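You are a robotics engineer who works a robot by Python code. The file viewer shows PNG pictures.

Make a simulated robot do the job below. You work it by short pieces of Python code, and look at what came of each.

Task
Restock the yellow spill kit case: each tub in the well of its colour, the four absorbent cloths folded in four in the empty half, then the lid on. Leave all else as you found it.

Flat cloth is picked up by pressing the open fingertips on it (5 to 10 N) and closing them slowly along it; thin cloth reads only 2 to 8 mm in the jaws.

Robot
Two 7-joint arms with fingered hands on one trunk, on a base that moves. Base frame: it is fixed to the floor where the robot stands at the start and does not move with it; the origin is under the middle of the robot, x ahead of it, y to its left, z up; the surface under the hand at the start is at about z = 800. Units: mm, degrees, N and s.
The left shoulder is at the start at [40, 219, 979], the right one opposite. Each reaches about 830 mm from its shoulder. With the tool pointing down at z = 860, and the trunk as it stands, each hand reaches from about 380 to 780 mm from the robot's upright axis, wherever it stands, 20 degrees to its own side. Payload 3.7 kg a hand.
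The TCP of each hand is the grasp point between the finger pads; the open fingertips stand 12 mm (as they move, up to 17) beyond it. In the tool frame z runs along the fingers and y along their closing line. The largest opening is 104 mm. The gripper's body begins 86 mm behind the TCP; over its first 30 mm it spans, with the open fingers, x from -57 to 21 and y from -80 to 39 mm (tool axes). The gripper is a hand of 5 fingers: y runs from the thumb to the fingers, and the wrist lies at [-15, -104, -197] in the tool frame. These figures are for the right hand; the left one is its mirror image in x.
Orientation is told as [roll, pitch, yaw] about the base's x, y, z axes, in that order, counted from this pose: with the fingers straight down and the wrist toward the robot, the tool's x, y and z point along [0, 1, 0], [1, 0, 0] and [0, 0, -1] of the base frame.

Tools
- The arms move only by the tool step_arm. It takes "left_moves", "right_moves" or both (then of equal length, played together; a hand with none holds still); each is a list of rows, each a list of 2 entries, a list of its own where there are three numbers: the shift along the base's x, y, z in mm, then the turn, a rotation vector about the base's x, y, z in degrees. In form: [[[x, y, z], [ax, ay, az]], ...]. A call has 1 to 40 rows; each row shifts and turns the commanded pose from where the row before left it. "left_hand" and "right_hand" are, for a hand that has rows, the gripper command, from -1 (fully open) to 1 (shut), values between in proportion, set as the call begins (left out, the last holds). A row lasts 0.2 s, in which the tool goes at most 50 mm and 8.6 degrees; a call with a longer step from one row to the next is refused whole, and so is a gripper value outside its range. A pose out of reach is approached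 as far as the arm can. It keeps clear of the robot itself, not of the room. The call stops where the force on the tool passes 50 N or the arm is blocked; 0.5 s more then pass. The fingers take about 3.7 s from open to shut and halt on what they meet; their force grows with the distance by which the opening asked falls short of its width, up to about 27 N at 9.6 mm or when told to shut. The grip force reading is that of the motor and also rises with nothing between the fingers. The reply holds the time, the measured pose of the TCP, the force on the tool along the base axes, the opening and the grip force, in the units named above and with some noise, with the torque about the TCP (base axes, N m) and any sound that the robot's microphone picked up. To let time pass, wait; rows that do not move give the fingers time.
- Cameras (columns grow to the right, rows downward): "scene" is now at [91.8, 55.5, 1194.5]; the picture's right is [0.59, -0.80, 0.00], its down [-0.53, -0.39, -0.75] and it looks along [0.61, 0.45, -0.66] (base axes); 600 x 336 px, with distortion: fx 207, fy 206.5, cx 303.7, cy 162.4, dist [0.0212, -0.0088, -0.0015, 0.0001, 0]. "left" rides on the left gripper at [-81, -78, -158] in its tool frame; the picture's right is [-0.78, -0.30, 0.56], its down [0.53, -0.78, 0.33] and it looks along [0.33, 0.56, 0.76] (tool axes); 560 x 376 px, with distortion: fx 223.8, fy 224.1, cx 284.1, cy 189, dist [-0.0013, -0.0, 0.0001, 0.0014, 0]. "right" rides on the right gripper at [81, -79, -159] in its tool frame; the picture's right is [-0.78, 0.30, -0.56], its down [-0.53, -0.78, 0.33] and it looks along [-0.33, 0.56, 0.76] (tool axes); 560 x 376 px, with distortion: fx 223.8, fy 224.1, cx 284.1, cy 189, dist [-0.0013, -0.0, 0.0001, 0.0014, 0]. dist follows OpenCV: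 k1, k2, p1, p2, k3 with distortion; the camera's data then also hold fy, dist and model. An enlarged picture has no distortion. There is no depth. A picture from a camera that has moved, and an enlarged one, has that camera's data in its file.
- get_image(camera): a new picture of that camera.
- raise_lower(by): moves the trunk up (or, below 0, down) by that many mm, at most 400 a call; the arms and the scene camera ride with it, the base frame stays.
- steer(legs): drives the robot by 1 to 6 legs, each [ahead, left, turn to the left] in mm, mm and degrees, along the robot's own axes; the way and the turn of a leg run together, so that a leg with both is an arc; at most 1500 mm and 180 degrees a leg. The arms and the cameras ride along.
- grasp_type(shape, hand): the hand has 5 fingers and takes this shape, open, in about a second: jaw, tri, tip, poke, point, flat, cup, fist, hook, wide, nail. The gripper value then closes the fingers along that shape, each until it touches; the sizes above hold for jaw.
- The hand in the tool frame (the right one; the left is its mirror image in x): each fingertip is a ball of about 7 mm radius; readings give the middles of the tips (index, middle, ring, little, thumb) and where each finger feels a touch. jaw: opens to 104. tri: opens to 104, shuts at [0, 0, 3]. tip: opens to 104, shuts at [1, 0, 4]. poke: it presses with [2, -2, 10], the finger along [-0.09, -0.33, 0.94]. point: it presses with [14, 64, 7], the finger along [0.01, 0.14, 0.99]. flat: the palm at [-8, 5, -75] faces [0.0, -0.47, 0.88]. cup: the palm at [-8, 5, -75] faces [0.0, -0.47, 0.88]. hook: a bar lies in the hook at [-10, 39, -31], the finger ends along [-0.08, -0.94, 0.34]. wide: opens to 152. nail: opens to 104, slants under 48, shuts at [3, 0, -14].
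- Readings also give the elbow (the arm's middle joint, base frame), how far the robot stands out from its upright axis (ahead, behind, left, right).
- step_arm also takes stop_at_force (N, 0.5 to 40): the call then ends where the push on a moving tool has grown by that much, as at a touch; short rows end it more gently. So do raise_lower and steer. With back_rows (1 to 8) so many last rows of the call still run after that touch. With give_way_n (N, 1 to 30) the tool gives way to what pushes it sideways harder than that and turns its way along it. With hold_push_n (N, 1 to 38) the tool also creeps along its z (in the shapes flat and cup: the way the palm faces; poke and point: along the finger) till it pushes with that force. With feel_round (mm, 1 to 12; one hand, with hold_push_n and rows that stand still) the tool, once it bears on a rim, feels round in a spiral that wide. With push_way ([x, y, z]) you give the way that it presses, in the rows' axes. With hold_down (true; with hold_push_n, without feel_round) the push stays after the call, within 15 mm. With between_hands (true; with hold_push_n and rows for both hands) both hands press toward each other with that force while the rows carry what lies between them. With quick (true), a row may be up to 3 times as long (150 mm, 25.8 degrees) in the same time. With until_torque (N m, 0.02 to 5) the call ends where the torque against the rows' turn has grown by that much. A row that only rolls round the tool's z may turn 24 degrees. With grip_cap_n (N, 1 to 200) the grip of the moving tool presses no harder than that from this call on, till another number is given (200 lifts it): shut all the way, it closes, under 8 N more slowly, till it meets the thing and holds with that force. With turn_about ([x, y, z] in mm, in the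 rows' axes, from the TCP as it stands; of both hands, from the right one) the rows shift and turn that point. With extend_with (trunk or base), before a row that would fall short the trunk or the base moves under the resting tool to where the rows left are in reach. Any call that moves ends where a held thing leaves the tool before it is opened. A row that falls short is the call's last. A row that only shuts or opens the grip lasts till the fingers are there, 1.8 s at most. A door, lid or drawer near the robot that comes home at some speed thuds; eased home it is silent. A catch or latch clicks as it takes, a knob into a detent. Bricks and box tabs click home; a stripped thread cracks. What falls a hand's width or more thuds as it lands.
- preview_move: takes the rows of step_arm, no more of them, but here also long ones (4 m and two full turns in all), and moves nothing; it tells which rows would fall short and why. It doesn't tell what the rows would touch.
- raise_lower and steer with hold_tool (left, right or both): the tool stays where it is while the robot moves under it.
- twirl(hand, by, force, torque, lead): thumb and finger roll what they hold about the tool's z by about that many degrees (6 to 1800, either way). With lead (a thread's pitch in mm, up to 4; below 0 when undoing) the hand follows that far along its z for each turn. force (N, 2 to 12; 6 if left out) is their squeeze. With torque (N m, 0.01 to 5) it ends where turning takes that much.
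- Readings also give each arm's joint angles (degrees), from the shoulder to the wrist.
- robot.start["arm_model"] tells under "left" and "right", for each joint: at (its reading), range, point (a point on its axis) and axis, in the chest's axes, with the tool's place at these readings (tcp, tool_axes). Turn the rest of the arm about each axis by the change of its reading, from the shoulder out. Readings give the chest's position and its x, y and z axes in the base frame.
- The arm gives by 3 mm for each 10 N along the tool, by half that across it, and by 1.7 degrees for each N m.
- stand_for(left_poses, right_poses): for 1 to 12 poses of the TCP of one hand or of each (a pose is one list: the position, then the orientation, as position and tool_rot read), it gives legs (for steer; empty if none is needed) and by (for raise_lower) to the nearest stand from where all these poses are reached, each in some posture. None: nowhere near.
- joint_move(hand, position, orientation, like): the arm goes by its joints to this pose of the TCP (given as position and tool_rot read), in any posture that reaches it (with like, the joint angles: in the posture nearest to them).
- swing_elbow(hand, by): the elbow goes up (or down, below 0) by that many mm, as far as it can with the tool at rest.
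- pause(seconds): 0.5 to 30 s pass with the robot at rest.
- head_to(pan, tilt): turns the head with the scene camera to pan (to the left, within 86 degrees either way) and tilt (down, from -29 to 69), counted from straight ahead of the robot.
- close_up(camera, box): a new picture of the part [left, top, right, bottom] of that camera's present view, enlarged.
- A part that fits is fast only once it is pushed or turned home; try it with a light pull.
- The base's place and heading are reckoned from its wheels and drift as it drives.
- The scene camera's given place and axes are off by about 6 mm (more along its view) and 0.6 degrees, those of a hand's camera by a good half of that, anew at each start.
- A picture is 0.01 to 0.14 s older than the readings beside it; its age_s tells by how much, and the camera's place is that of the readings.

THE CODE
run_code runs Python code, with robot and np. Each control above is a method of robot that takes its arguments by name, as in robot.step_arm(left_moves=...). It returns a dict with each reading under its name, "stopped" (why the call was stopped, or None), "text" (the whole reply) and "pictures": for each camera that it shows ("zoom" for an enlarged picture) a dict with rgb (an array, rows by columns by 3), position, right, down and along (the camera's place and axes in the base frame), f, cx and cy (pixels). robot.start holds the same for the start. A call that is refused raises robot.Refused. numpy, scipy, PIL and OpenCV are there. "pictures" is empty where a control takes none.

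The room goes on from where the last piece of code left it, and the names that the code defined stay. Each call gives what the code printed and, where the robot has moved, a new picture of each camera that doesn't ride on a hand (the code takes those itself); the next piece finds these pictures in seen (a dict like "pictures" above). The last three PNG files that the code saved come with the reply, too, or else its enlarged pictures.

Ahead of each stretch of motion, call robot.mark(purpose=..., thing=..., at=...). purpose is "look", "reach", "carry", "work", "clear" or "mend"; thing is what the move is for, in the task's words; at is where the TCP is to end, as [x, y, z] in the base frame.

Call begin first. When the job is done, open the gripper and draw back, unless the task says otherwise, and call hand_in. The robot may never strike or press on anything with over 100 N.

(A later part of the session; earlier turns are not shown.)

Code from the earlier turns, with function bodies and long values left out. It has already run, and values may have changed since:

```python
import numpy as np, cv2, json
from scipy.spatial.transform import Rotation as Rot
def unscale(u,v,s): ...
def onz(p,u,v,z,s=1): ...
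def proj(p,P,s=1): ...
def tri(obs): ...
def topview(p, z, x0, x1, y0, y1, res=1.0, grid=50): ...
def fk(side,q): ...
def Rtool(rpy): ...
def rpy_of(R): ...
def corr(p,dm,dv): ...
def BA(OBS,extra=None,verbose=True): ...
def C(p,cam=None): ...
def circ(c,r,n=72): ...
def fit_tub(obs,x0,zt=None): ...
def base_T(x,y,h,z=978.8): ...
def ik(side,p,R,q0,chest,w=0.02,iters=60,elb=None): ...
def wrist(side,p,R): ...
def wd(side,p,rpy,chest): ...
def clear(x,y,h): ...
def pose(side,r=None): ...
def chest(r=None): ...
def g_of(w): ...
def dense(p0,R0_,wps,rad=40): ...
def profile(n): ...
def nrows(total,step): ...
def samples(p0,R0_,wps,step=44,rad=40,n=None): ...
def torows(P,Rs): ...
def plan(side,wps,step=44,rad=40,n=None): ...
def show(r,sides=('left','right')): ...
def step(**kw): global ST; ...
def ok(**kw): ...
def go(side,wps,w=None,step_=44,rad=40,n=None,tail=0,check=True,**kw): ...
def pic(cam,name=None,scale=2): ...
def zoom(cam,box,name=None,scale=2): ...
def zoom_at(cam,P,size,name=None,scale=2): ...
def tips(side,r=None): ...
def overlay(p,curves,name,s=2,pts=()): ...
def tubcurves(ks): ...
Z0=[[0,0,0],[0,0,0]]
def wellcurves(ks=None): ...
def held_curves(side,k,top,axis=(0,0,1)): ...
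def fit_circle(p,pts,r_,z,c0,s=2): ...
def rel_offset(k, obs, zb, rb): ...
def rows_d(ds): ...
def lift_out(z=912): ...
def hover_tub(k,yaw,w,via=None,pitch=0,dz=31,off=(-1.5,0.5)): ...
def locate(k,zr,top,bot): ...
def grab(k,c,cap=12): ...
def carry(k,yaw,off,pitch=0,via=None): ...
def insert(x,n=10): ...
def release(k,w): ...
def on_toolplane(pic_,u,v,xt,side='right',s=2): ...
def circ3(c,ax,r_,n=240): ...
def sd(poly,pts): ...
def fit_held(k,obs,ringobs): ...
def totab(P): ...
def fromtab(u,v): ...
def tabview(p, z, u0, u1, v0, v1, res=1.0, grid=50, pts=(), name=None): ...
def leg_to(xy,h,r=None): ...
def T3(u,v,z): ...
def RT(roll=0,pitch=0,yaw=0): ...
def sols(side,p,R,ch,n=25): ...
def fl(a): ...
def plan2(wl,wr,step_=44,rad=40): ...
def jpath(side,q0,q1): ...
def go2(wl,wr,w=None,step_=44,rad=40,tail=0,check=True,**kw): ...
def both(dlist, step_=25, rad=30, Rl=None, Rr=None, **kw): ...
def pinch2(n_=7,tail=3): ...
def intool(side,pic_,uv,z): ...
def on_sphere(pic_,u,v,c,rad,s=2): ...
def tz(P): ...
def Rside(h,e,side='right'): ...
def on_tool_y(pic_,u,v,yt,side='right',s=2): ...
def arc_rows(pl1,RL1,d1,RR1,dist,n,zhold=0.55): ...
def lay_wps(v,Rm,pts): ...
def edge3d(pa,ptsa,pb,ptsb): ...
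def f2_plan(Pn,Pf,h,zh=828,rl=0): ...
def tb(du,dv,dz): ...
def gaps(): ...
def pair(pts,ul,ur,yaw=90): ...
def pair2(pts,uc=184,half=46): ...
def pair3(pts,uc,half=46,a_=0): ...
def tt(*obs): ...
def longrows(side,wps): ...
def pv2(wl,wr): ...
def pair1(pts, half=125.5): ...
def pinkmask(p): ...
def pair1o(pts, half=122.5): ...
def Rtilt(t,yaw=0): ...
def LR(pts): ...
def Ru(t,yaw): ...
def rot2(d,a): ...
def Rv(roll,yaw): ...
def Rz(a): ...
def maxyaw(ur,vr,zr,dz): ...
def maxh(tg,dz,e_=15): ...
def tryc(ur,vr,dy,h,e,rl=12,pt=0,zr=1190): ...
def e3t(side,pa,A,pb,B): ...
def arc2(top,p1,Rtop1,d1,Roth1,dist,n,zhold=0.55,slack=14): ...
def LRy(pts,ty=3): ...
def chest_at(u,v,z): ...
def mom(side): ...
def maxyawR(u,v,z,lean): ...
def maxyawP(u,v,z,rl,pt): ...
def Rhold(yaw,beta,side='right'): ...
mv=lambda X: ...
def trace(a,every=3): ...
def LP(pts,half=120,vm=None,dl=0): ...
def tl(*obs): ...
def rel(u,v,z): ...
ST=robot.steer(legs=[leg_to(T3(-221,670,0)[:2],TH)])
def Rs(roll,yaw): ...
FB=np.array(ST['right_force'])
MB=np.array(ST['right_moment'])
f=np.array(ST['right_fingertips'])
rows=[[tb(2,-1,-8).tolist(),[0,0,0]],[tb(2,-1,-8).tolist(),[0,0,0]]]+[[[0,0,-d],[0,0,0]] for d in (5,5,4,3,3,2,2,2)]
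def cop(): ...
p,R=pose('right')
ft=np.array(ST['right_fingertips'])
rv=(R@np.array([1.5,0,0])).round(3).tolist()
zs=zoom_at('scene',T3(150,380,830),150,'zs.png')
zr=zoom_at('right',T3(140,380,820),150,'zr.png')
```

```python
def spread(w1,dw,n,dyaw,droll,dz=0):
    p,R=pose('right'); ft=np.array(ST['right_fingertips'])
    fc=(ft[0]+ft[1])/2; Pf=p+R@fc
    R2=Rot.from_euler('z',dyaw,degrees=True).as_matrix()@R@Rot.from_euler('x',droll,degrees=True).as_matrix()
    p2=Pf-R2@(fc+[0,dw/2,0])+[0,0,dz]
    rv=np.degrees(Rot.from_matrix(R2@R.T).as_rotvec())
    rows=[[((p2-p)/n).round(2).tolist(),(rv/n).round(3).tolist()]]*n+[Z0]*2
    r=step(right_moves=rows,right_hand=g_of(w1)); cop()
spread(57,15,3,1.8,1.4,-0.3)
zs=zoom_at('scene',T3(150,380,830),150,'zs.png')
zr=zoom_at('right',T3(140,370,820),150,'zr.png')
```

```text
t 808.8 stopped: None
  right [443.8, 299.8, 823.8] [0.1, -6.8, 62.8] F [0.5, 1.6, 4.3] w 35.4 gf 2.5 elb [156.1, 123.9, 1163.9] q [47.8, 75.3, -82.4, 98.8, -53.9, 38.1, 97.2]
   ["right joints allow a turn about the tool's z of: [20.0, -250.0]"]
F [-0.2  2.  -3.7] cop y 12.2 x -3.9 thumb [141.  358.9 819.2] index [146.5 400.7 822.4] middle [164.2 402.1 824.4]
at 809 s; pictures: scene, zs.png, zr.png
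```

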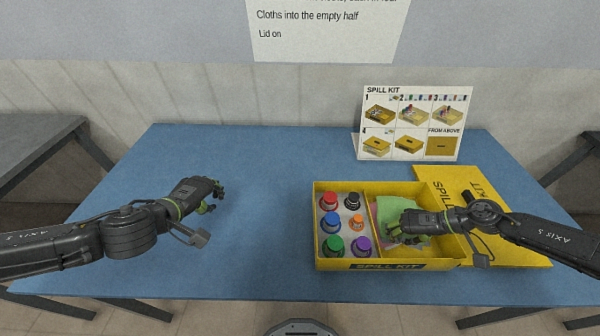

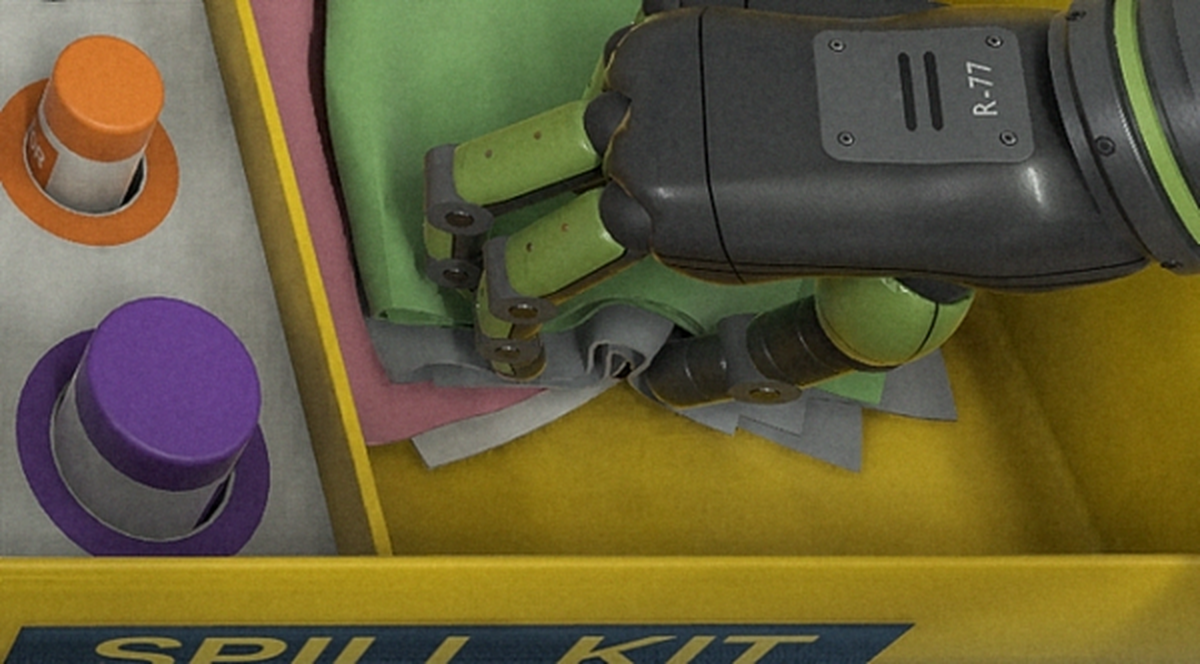

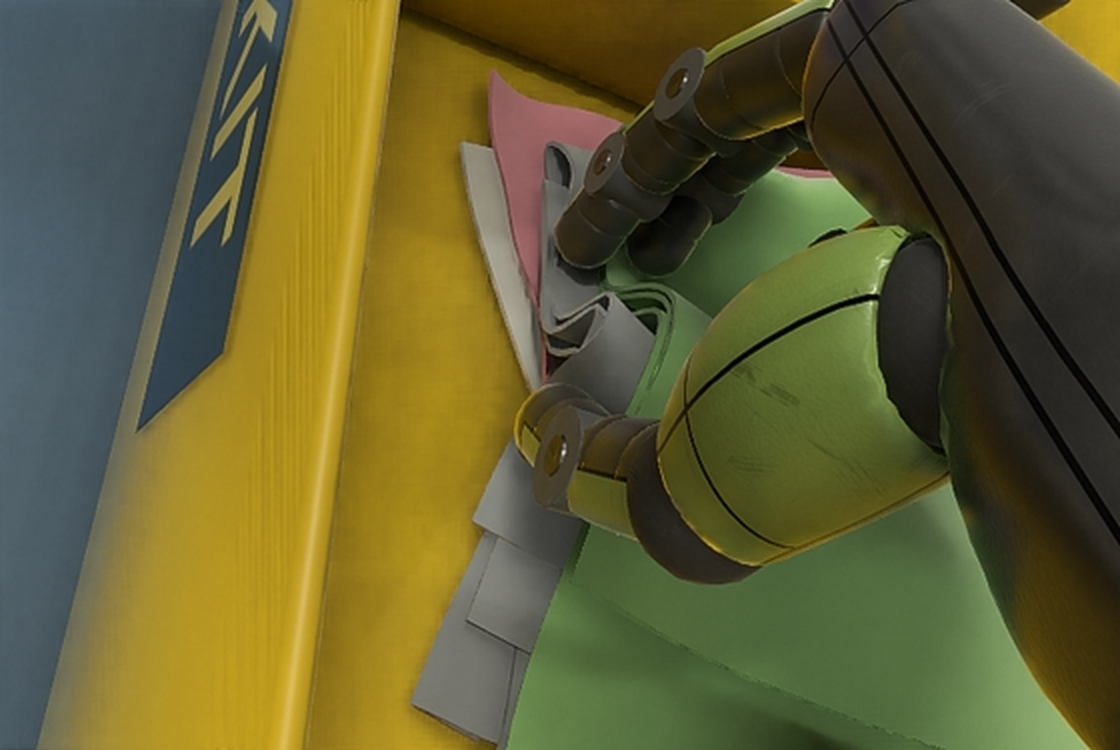

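```python
print(ST['text'])
g=robot.get_image(camera='right'); print(g['text'])
```

```text
time: 808.8
left_position: [587.7, 815.5, 958.9]
left_tool_rot: [5.2, -19.6, -26.1]
left_force: [-1.6, -0.5, 0.0]
left_mean force: [-1.52, -0.45, 0.02]
left_moment: [0.04, -0.17, 0.13]
left_width: 14.0
left_finger_force: 0.0
left_shape: tri
left_fingertips: [[-9.4, 12.6, 3.5], [8.9, 12.8, 3.4], [24.5, -6.7, -55.5], [37.7, -7.9, -62.0], [-0.4, -15.1, 2.8]]
left_joint angles: [72.4, 77.4, -101.9, 138.8, 4.9, -52.0, 78.4]
left_elbow: [349.9, 1152.0, 1198.0]
right_position: [443.8, 299.8, 823.8]
right_tool_rot: [0.1, -6.8, 62.8]
right_force: [0.5, 1.6, 4.3]
right_mean force: [0.07, 1.37, 3.72]
right_moment: [0.0, -0.08, -0.02]
right_width: 35.4
right_finger_force: 2.5
right_shape: tri
right_fingertips: [[7.6, 21.5, 4.0], [-9.0, 28.0, 2.7], [-25.8, -6.8, -61.8], [-35.0, -7.3, -67.2], [1.1, -20.3, 2.2]]
right_joint angles: [47.8, 75.3, -82.4, 98.8, -53.9, 38.1, 97.2]
right_elbow: [156.1, 123.9, 1163.9]
right joints allow a turn about the tool's z of: [20.0, -250.0]
trunk travel left (down, up): [-466.0, 5.0]
robot x, y, heading: [134.8, 659.2, -10.3]
stands out: [460.0, 290.0, 590.0, 580.0]
chest position: [136.5, 657.8, 1228.3]
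chest axes: [[0.9838, -0.1794, -0.0009], [0.1794, 0.9838, -0.0002], [0.0009, 0.0, 1.0]]
head pan, tilt: [0.0, 46.0]
taken
at 809 s; pictures: none, as the robot has not moved
```

```python
p,R=pose('right'); d=R[:,1].copy(); d[2]=0; d/=np.linalg.norm(d)
r=step(right_moves=[[(d*2.4).round(2).tolist(),[0,0,0]]]*3+[Z0]*2,right_hand=g_of(57)); cop(); print(ST['right_fingertips'])
zs=zoom_at('scene',T3(150,380,830),150,'zs.png')
zr=zoom_at('right',T3(140,370,820),150,'zr.png')
```

```text
t 810.4 stopped: None
  right [447.0, 305.0, 824.0] [0.0, -6.7, 62.7] F [-1.4, 0.0, 5.6] w 32.1 gf 0.1 elb [159.1, 125.2, 1162.0] q [48.3, 74.6, -82.7, 99.3, -55.3, 37.6, 99.0]
   ["right joints allow a turn about the tool's z of: [20.0, -250.0]"]
F [ 0.8 -0.1 -5.2] cop y 4.7 x -14.2 thumb [143.3 360.6 818.4] index [146.6 405.1 822.4] middle [164.6 402.9 823.2]
[[9.3, 19.6, 3.9], [-8.6, 22.7, 3.5], [-25.0, -6.7, -57.2], [-36.6, -8.1, -62.3], [-0.2, -24.2, 2.8]]
at 811 s; pictures: scene, zs.png, zr.png
```

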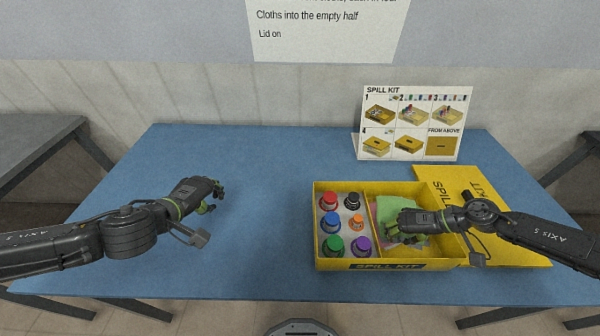

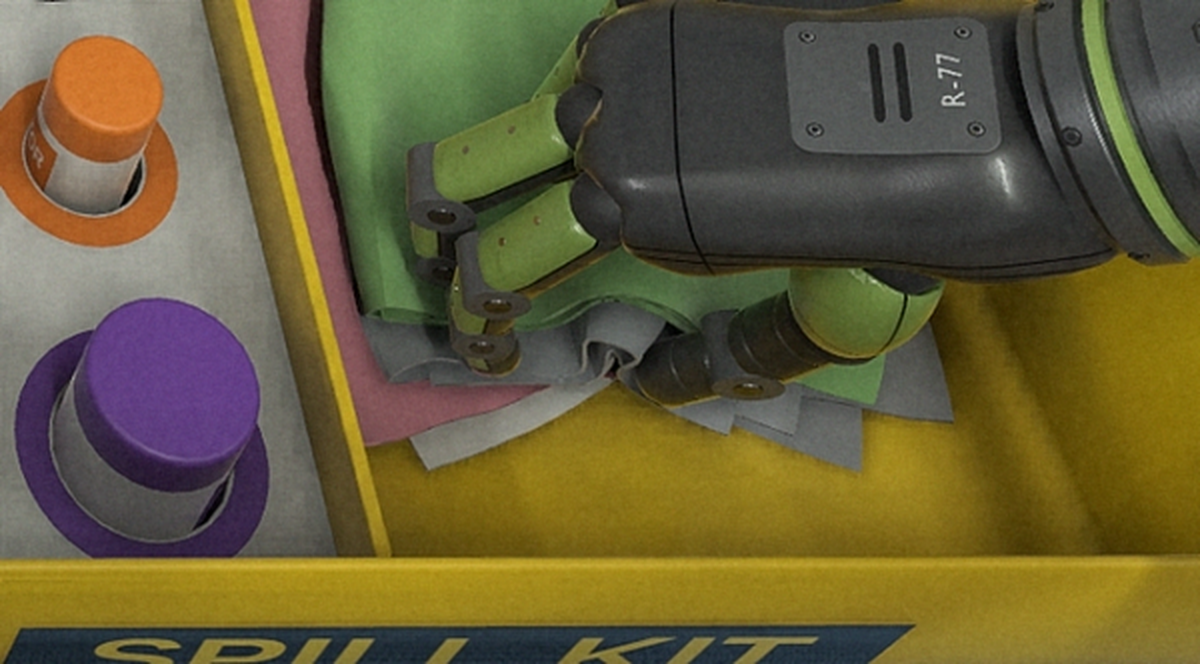

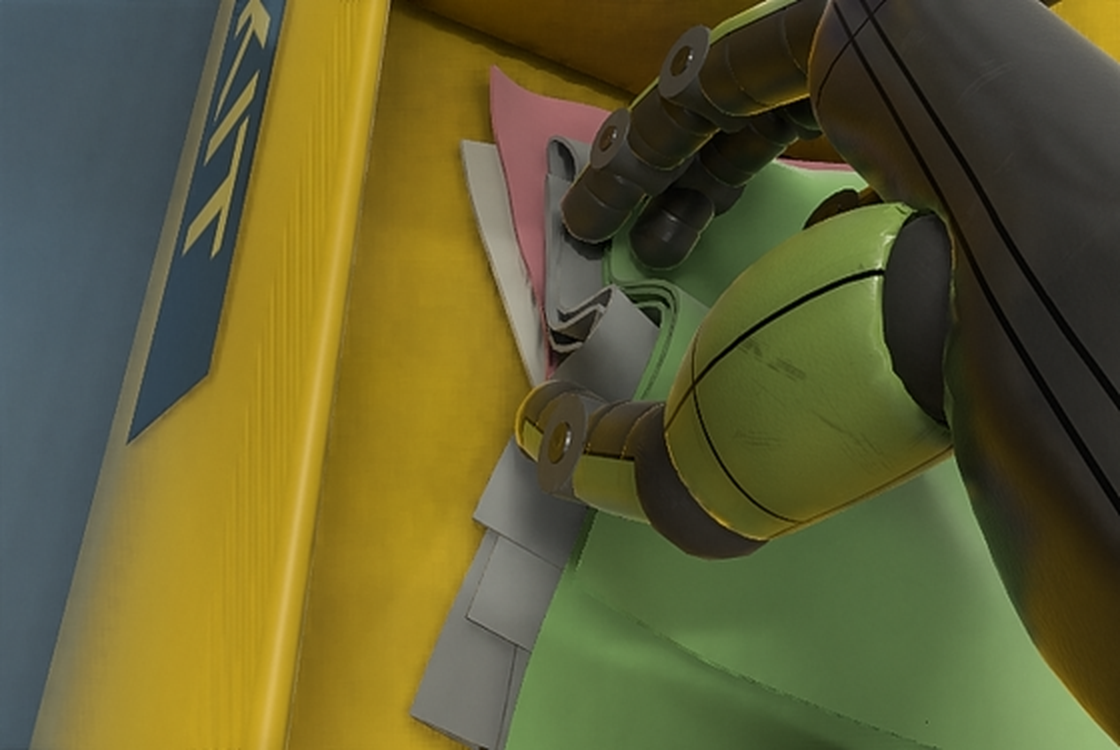

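```python
r=step(right_moves=[[[0,0,d],[0,0,0]] for d in (4,8,14,18,12)]); print(ST['right_fingertips'])
zs=zoom_at('scene',T3(170,370,830),220,'zs.png')
zr=zoom_at('right',T3(150,370,820),190,'zr.png')
```

```text
t 812.0 stopped: None
  right [446.2, 304.9, 878.1] [0.2, -6.6, 62.8] F [-0.3, 0.6, 0.2] w 54.5 gf 0.1 elb [143.0, 120.0, 1186.0] q [53.3, 79.6, -80.6, 105.9, -58.3, 42.1, 107.1]
   ["right joints allow a turn about the tool's z of: [20.0, -310.0]"]
[[9.3, 35.0, 3.7], [-8.2, 35.9, 4.5], [-25.0, -6.6, -55.6], [-37.0, -8.7, -61.7], [0.7, -35.9, 3.2]]
at 812 s; pictures: scene, zs.png, zr.png
```

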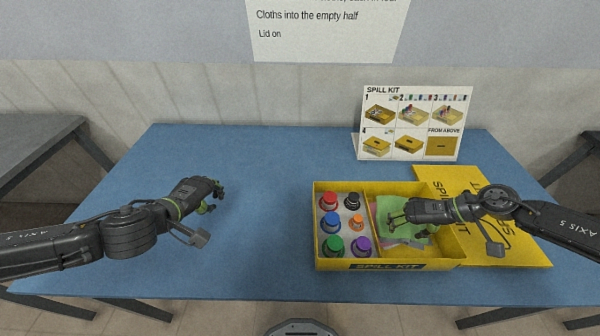

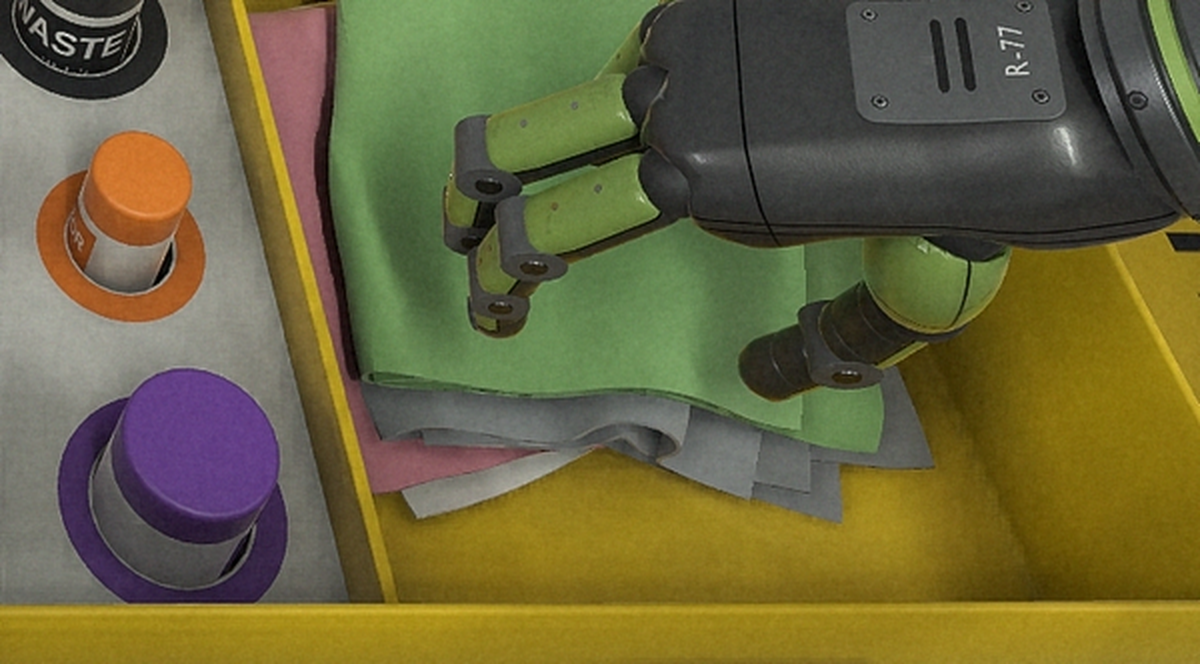

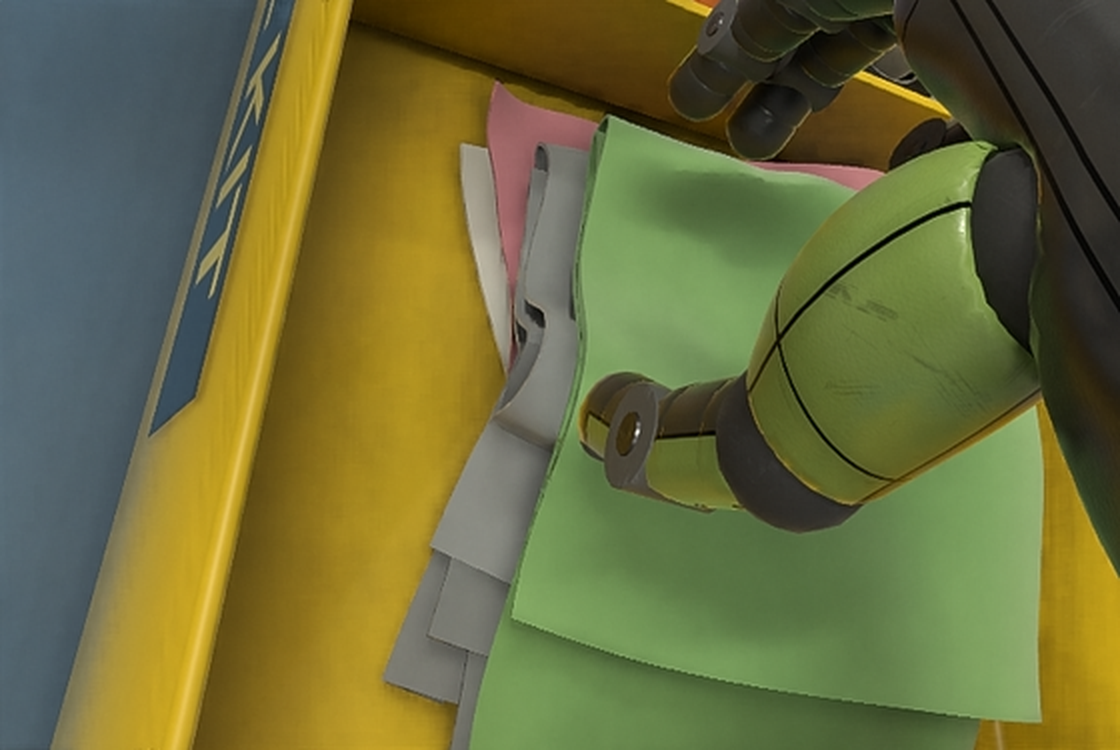

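```python
print('G1');G1=tt((zs,752,498),(zr,430,546))
print('G2');G2=tt((zs,810,490),(zr,427,636))
print('G3');G3=tt((zs,842,520),(zr,384,682))
print('hump foot');GP=tt((zs,655,462),(zr,494,417))
print('green corner');E1=tt((zs,801,428),(zr,511,618))
print('G4',[totab(onz(C(zs),935,467,z,2)).round().tolist() for z in (805,812)], 'G3 by scene',[totab(onz(C(zs),842,520,z,2)).round().tolist() for z in (805,812)])
print('flap far', totab(onz(C(zr),508,583,815,2)).round(), 'green edge',[totab(onz(C(zr),u,v,824,2)).round().tolist() for u,v in [(555,450),(535,520),(515,580)]])
print('G4 near edge',[totab(onz(C(zr),u,v,807,2)).round().tolist() for u,v in [(468,655),(460,700),(450,748)]])
```

```text
G1
[130. 333. 808.] [2.1, 2.1] in right tool [  4. -62.  63.]
G2
[132. 316. 809.] [2.3, 2.3] in right tool [ -2. -77.  61.]
G3
[125. 308. 805.] [2.1, 2.1] in right tool [  2. -87.  63.]
hump foot
[138. 360. 814.] [1.3, 1.3] in right tool [  4. -33.  61.]
green corner
[144. 319. 821.] [2.1, 2.1] in right tool [-14. -69.  50.]
G4 [[143.0, 275.0], [140.0, 279.0]] G3 by scene [[127.0, 307.0], [125.0, 311.0]]
flap far [143. 326.] green edge [[148.0, 352.0], [144.0, 337.0], [141.0, 326.0]]
G4 near edge [[139.0, 312.0], [139.0, 304.0], [138.0, 296.0]]
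at 812 s; pictures: none, as the robot has not moved
```

```python
Rk=Rs(0,172); tipk=np.array([2.6,0.3,3.4])
Pk=T3(138,346,808+7)-Rk@tipk
wps=[(T3(143,365,884),Rs(2,120)),(Pk+[0,0,34],Rk),(Pk,Rk),(Pk+tb(-7,-27,0),Rk)]
pv2(None,wps)
q=np.array(ST['right_joint angles'])
for P_,R_ in wps:
    q,e=ik('right',P_,R_,q,chest()); print(q.round(),round(e,1))
```

```text
every row is in reach
right fingertips at the last pose, as now bent (base frame): [[382.0, 250.0, 814.0], [388.0, 266.0, 815.0], [433.0, 269.0, 874.0], [438.0, 280.0, 881.0], [452.0, 236.0, 816.0]]
[ 63.  67. -82.  92. -62.  80.  77.] 0.0
[ 67.  54. -90.  87. -78.  99.  41.] 0.0
[ 64.  52. -91.  83. -80.  96.  38.] 0.0
[ 64.  55. -91.  83. -81.  96.  35.] 0.0
at 812 s; pictures: scene
```

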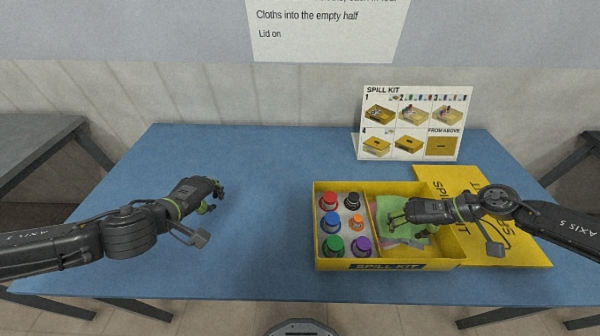

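```python
robot.mark(purpose="mend",thing="grey absorbent cloth (stroke its top layer flat)",at=(Pk+tb(-7,-27,0)).round().tolist())
ST=robot.grasp_type(shape='poke',hand='right'); print(ST['right_fingertips'],ST['right_width'])
r=go('right',[(T3(143,365,884),Rs(2,120)),(Pk+[0,0,34],Rk)],step_=44,rad=20,tail=2)
print(ST['right_fingertips']); FB=np.array(ST['right_force']); MB=np.array(ST['right_moment']); print(ST['right_mean force'])
zs=zoom_at('scene',T3(150,350,840),170,'zs.png')
zr=zoom_at('right',T3(140,340,825),170,'zr.png')
```

```text
[[2.7, 4.2, 3.6], [-8.7, -3.6, -42.5], [-24.7, -7.9, -51.5], [-39.2, -9.3, -57.5], [10.0, -0.9, -39.7]] 0.0
t 817.2 stopped: None
  right [429.8, 273.7, 853.2] [-0.3, -0.2, 161.2] F [-0.2, 0.7, 0.5] w 0.0 gf 0.1 elb [270.2, 159.8, 1145.0] q [64.9, 54.5, -86.5, 86.8, -79.3, 100.3, 40.7]
   ["right joints allow a turn about the tool's z of: [120.0, -160.0]"]
[[2.6, -0.2, 2.2], [-9.0, -3.4, -46.9], [-25.0, -7.1, -55.4], [-38.2, -7.9, -62.4], [5.1, -3.2, -40.3]]
[-0.48, 0.3, 0.37]
at 817 s; pictures: scene, zs.png, zr.png
```

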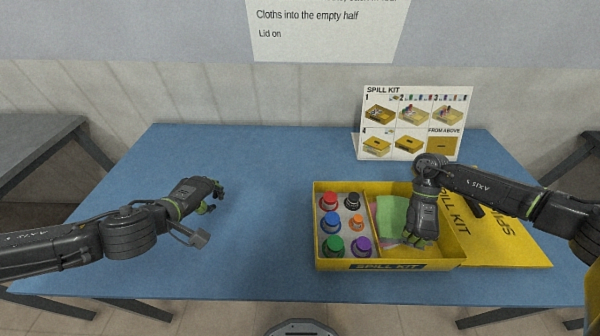

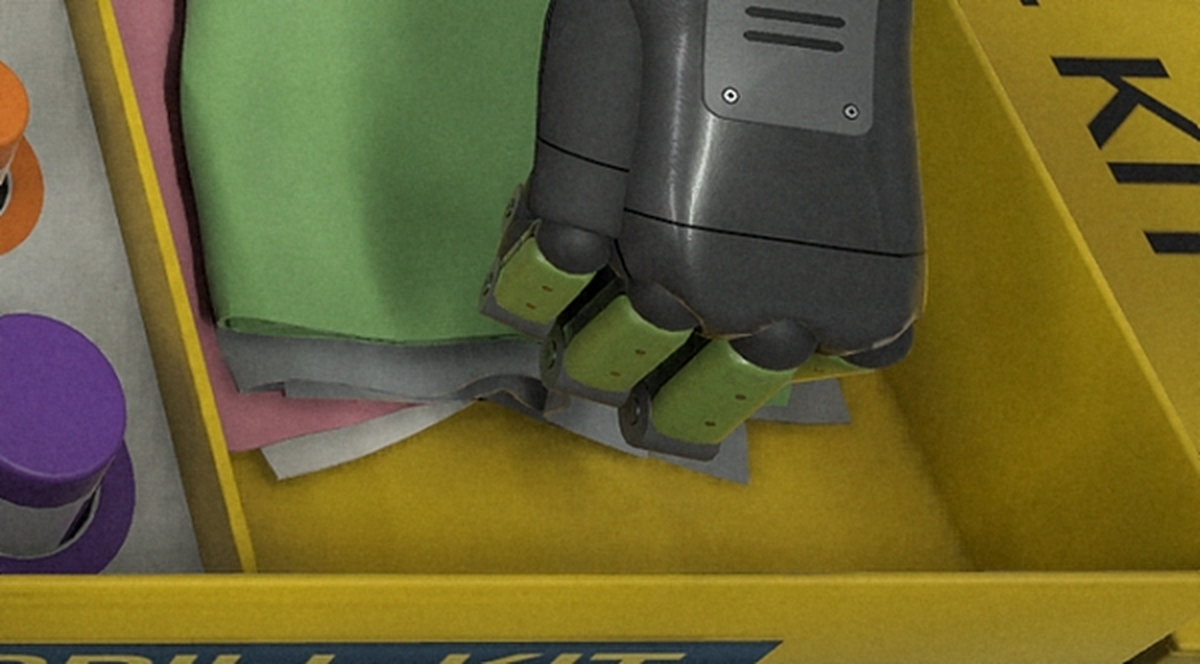

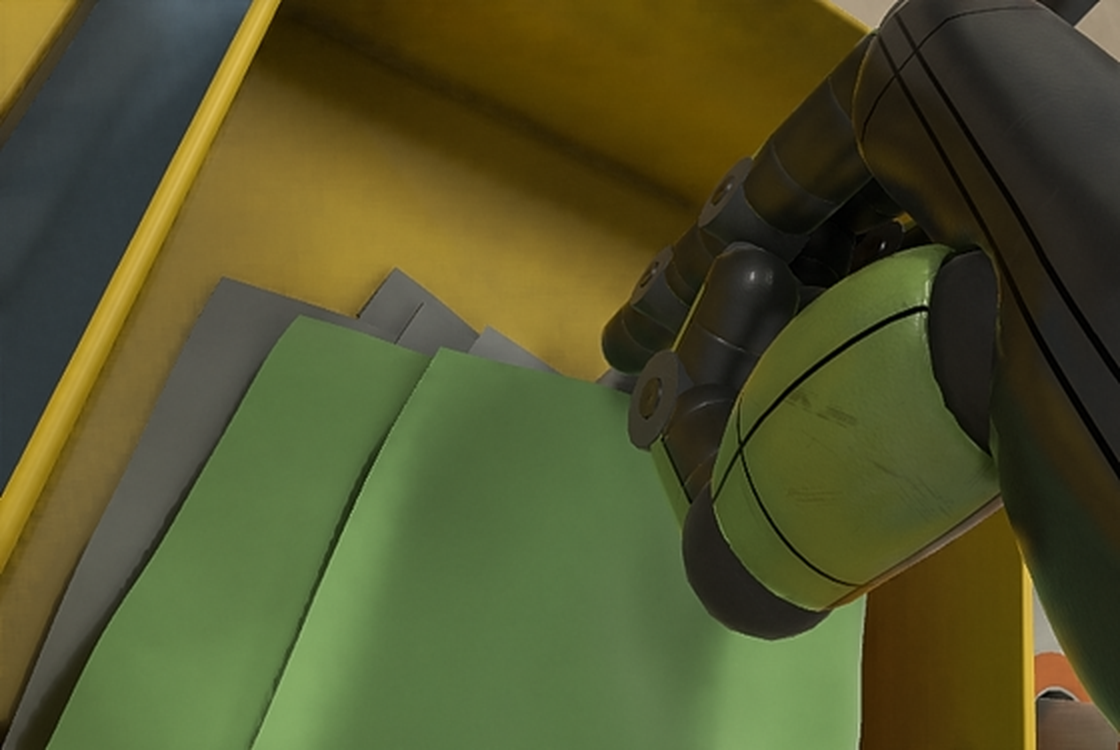

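```python
print('G3');tt((zs,749,485),(zr,396,267)); print('G4');tt((zs,850,422),(zr,220,277))
for n,(u,v,z) in dict(G1=(488,325,810),G2=(422,302,809),G3=(396,267,806),G4=(220,277,807),E1=(440,347,821)).items():
    print(n,[totab(onz(C(zr),u,v,z+d,2)).round(1).tolist() for d in (0,4)])
p,R=pose('right'); print('tip',tz(p+R@np.array(ST['right_fingertips'][0])).round(1), proj(C(zr),p+R@np.array(ST['right_fingertips'][0]))*2, tz(np.array(zr['position'])))
```

```text
G3
[125. 304. 803.] [3.1, 3.1] in right tool [47.  7. 50.]
G4
[142. 271. 802.] [3.3, 3.3] in right tool [ 78. -14.  51.]
G1 [[129.9, 325.3], [131.4, 323.9]]
G2 [[130.4, 309.0], [131.9, 307.9]]
G3 [[123.8, 301.5], [125.4, 300.5]]
G4 [[141.0, 268.1], [142.3, 267.9]]
E1 [[142.7, 312.6], [144.1, 311.3]]
tip [138.6 346.8 851. ] [[652.3 356.6]] [ 206.3  255.5 1009.8]
at 817 s; pictures: none, as the robot has not moved
```

```python
r=step(right_moves=[[tb(0.3,-1,-9).tolist(),[0,0,0]],[tb(0.2,-1,-10).tolist(),[0,0,0]],[[0,0,-7],[0,0,0]]]+[[[0,0,-2],[0,0,0]]]*6,stop_at_force=1.5)
p,R=pose('right'); print('tip',tz(p+R@np.array(ST['right_fingertips'][0])).round(1),np.array(ST['right_force'])-FB,ST['right_fingertips'][0])
zs=zoom_at('scene',T3(150,350,830),170,'zs.png')
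zr=zoom_at('right',T3(140,340,820),150,'zr.png')
```

```text
t 820.2 stopped: stopped in row 9 (right hand): the force on the tool changed by as much as was asked; the commanded pose now lies on the row's line, as far along as the tool got
  right [429.8, 271.8, 816.6] [-0.3, -0.2, 161.2] F [-0.4, 0.4, 1.7] w 0.0 gf 0.2 elb [274.9, 167.0, 1130.2] q [61.6, 52.2, -87.6, 82.1, -81.5, 96.9, 37.7]
   ["right joints allow a turn about the tool's z of: [120.0, -150.0]", "stopped in row 9 (right hand): the force on the tool changed by as much as was asked; the commanded pose now lies on the row's line, as far along as the tool got"]
tip [138.7 345.4 814.2] [-0.2 -0.3  1.2] [2.2, 0.1, 2.4]
at 820 s; pictures: scene, zs.png, zr.png
```

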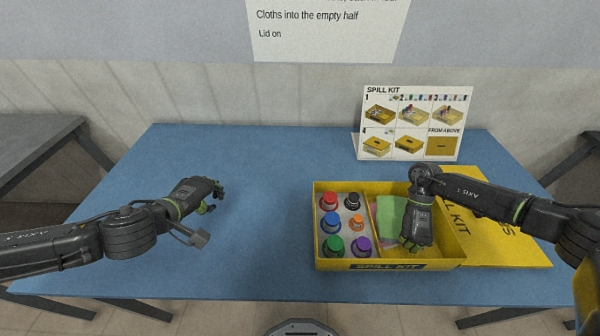

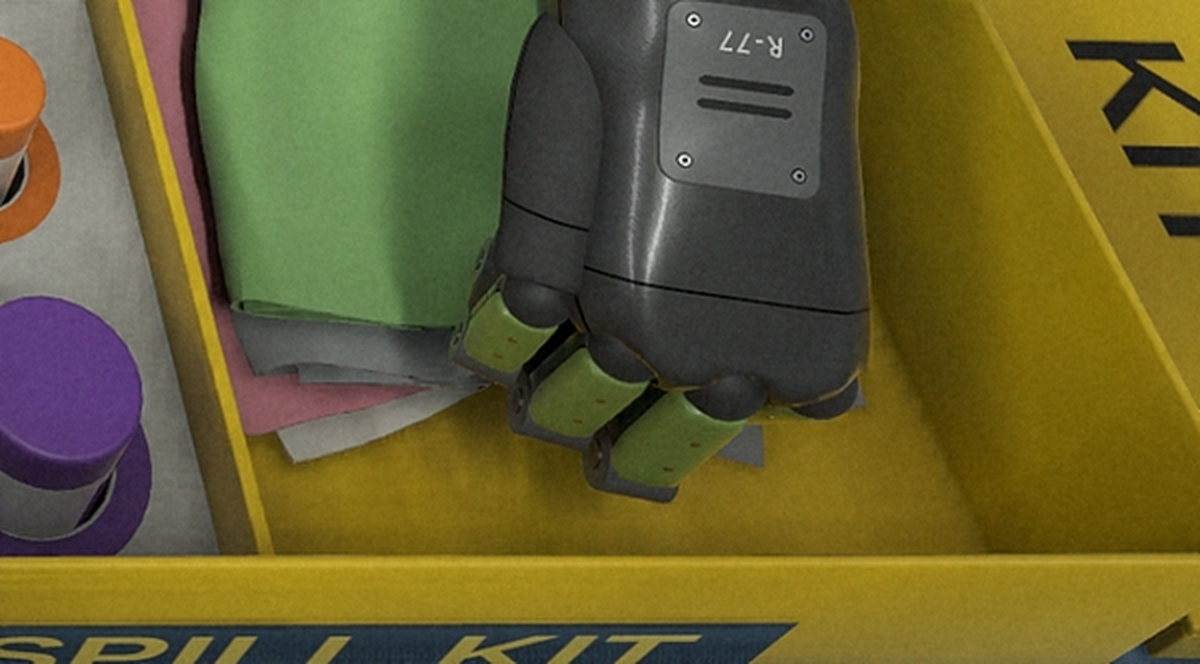

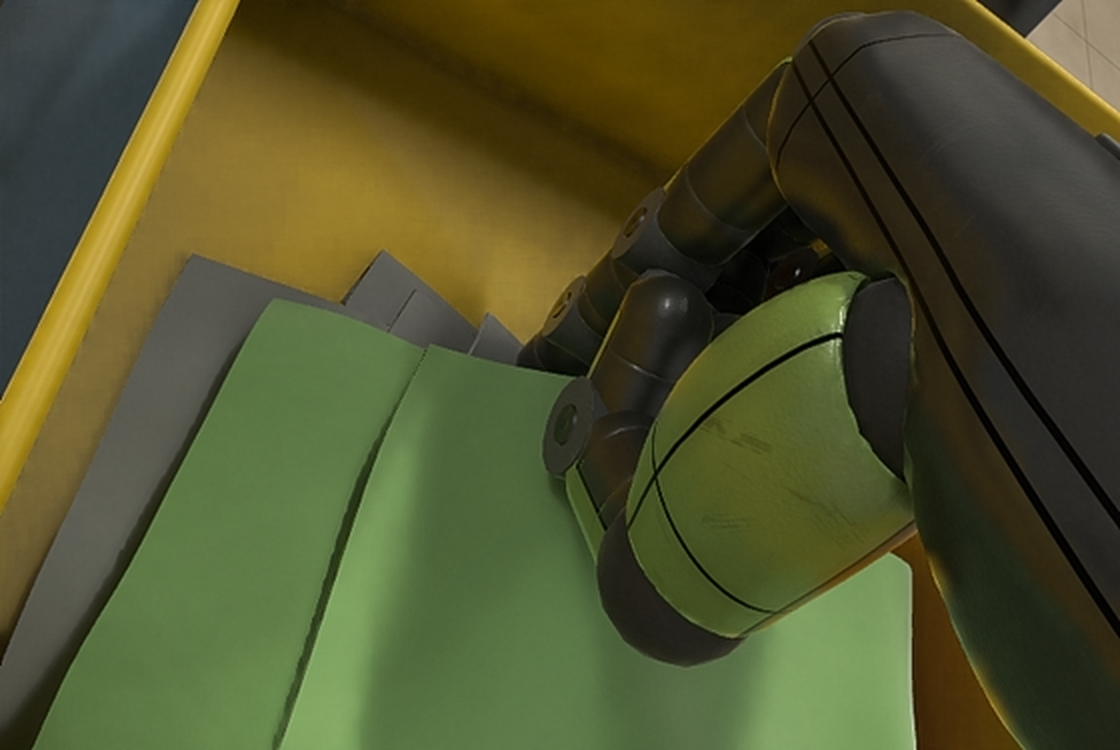

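```python
r=step(right_moves=[[tb(-0.7,-3.8,0).tolist(),[0,0,0]]]*4)
p,R=pose('right'); print('tip',tz(p+R@np.array(ST['right_fingertips'][0])).round(1),np.array(ST['right_force'])-FB,ST['right_fingertips'][0])
zs=zoom_at('scene',T3(150,350,830),170,'zs.png')
zr=zoom_at('right',T3(140,330,820),150,'zr.png')
```

```text
t 821.5 stopped: None
  right [424.1, 256.9, 816.5] [-0.3, -0.2, 161.2] F [-0.2, 0.5, 0.4] w 0.0 gf 0.1 elb [267.9, 162.9, 1132.1] q [61.4, 53.8, -87.5, 81.7, -81.7, 97.0, 35.6]
   ["right joints allow a turn about the tool's z of: [120.0, -150.0]"]
tip [135.5 330.2 813.3] [ 0.  -0.2 -0.1] [1.7, 0.6, 3.2]
at 821 s; pictures: scene, zs.png, zr.png
```

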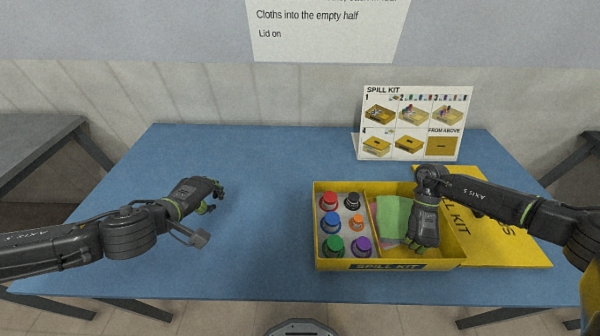

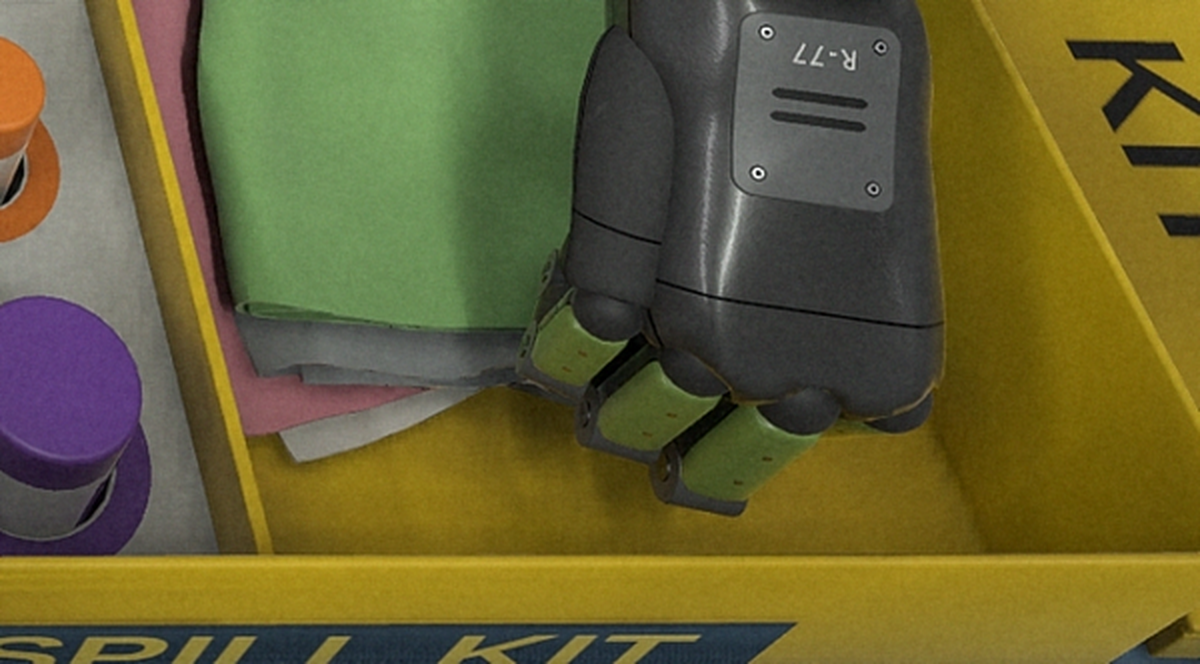

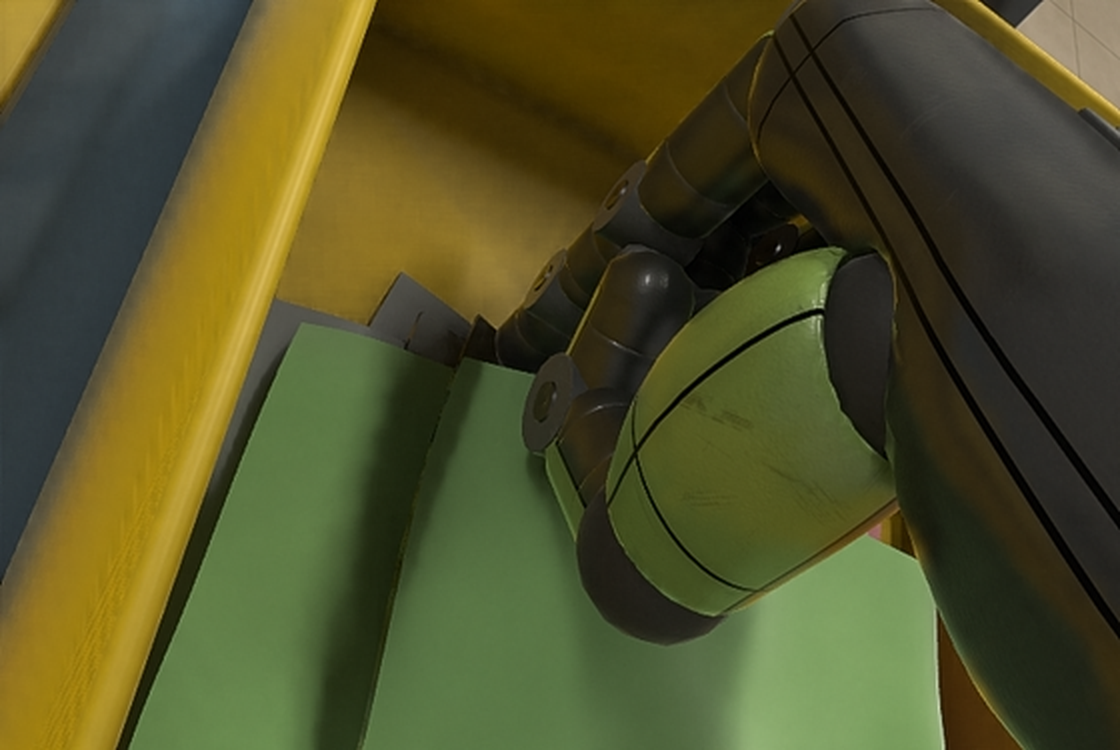

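```python
for n,(u,v,z) in dict(G1=(479,316,811),G2=(423,312,809),G3=(401,272,806),E1=(464,358,821),E2=(302,323,812)).items():
    print(n,[totab(onz(C(zr),u,v,z+d,2)).round(1).tolist() for d in (0,4)])
zr=zoom_at('right',T3(133,318,812),60,'zr.png')
```

```text
G1 [[131.5, 313.6], [133.3, 311.7]]
G2 [[134.6, 302.5], [136.3, 300.9]]
G3 [[127.2, 296.8], [129.1, 295.4]]
E1 [[144.8, 307.9], [146.4, 306.0]]
E2 [[146.8, 279.5], [148.2, 278.5]]
at 821 s; pictures: zr.png
```

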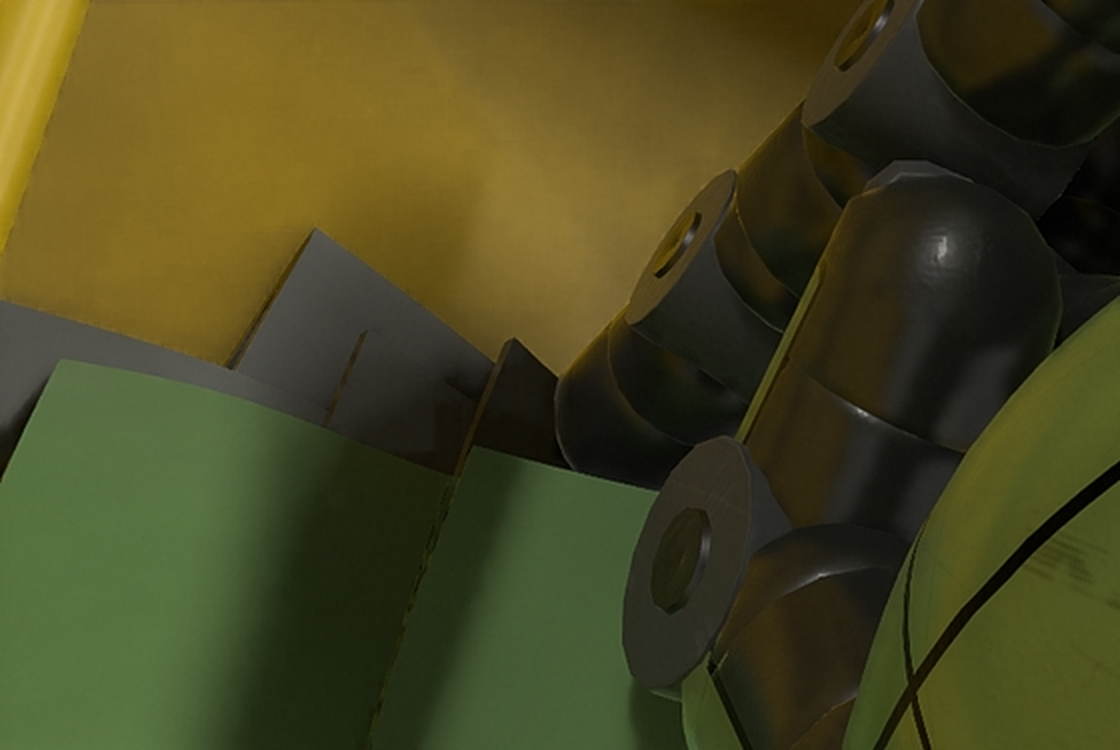

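```python
r=step(right_moves=[[tb(-0.3,-3.5,-0.3).tolist(),[0,0,0]]]*4)
p,R=pose('right'); print('tip',tz(p+R@np.array(ST['right_fingertips'][0])).round(1),np.array(ST['right_force'])-FB,ST['right_fingertips'][0])
zs=zoom_at('scene',T3(150,350,830),170,'zs.png')
zr=zoom_at('right',T3(133,312,812),90,'zr.png')
```

```text
t 822.5 stopped: None
  right [420.4, 243.5, 815.8] [-0.3, -0.2, 161.2] F [-0.3, 0.6, 0.5] w 0.0 gf 0.0 elb [261.9, 159.0, 1133.9] q [61.3, 55.0, -87.5, 80.8, -82.0, 97.2, 33.5]
   ["right joints allow a turn about the tool's z of: [120.0, -150.0]"]
tip [134.4 316.4 812.6] [-0.1 -0.1  0. ] [1.7, 0.6, 3.2]
at 823 s; pictures: scene, zs.png, zr.png
```

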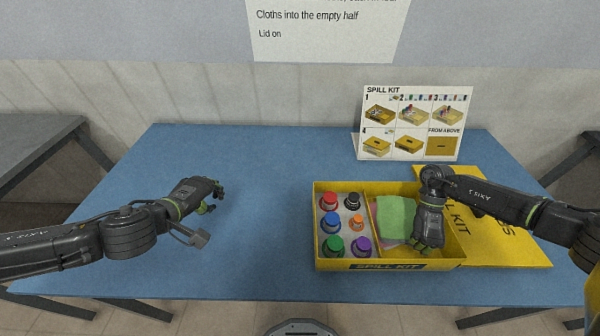

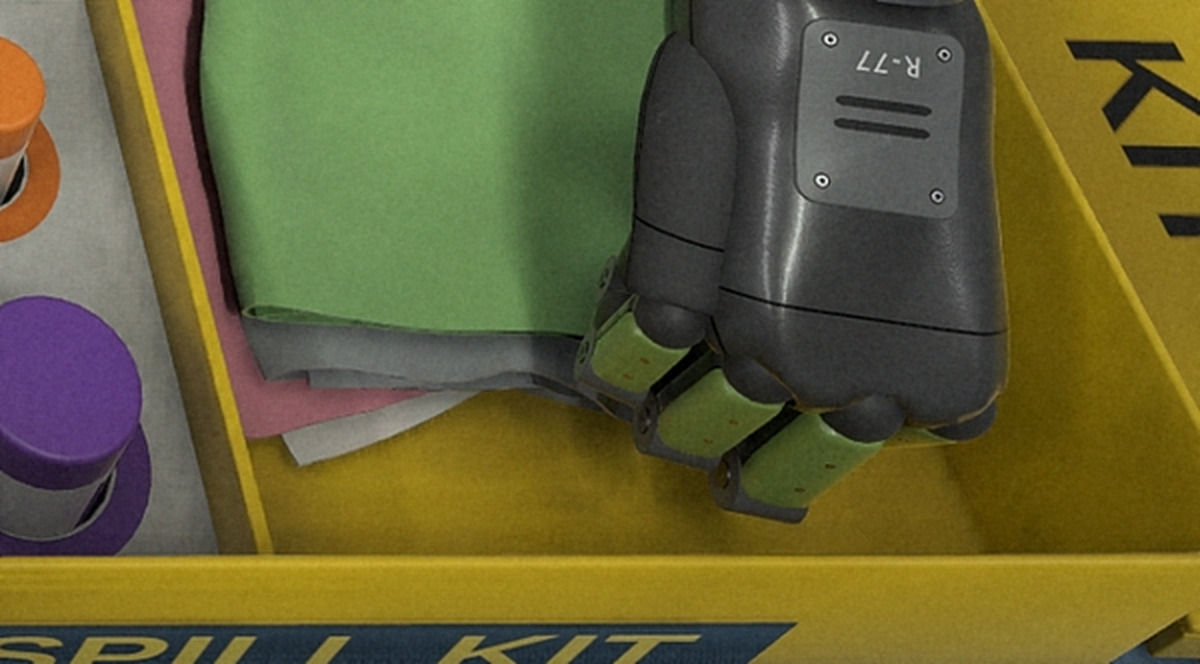

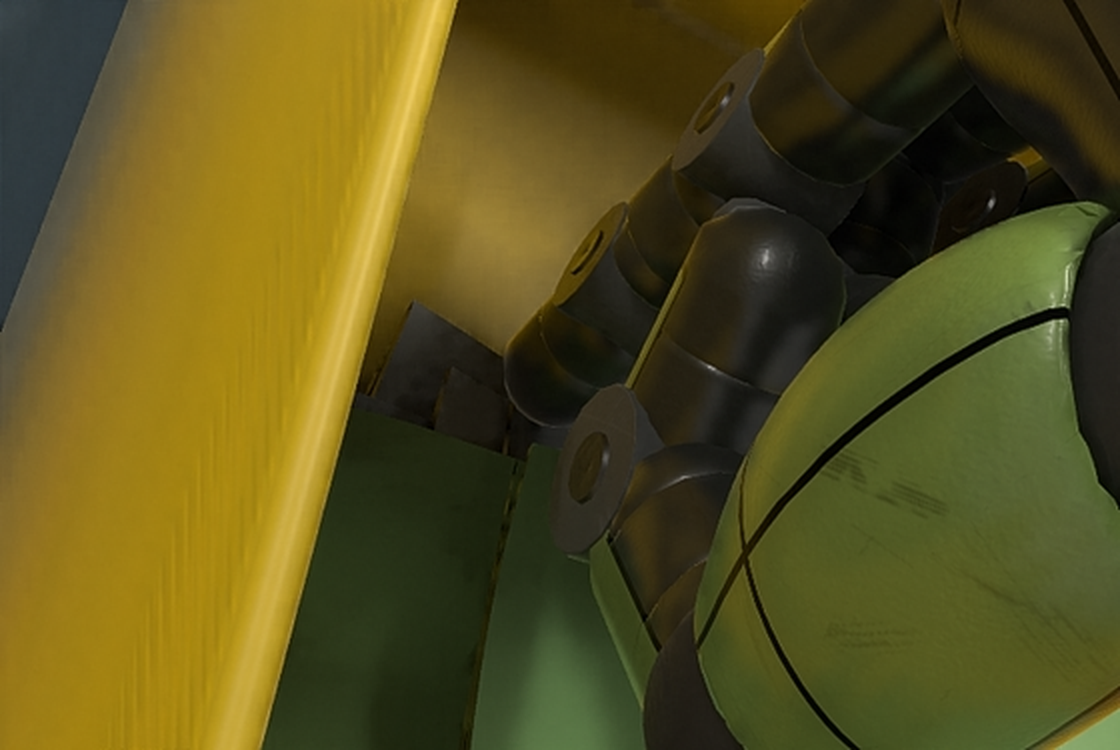

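```python
p,R=pose('right')
robot.mark(purpose="clear",thing="grey absorbent cloth",at=T3(150,290,945).round().tolist())
r=go('right',[(p+tb(0,0,30),R),(p+tb(3,0,90),Rs(0,180)),(T3(150,290,945),Rs(0,195))],step_=34,rad=15)
zs=zoom_at('scene',T3(180,360,830),220,'zs.png')
zr=zoom_at('right',T3(180,350,830),260,'zr.png')
```

```text
t 824.5 stopped: None
  right [429.5, 212.7, 944.5] [0.0, 0.2, -175.7] F [-0.1, 0.6, 0.4] w 0.0 gf 0.0 elb [259.0, 143.0, 1209.9] q [84.8, 60.1, -98.4, 92.9, -81.4, 112.0, 19.8]
   ["right joints allow a turn about the tool's z of: [160.0, -180.0]"]
at 825 s; pictures: scene, zs.png, zr.png
```

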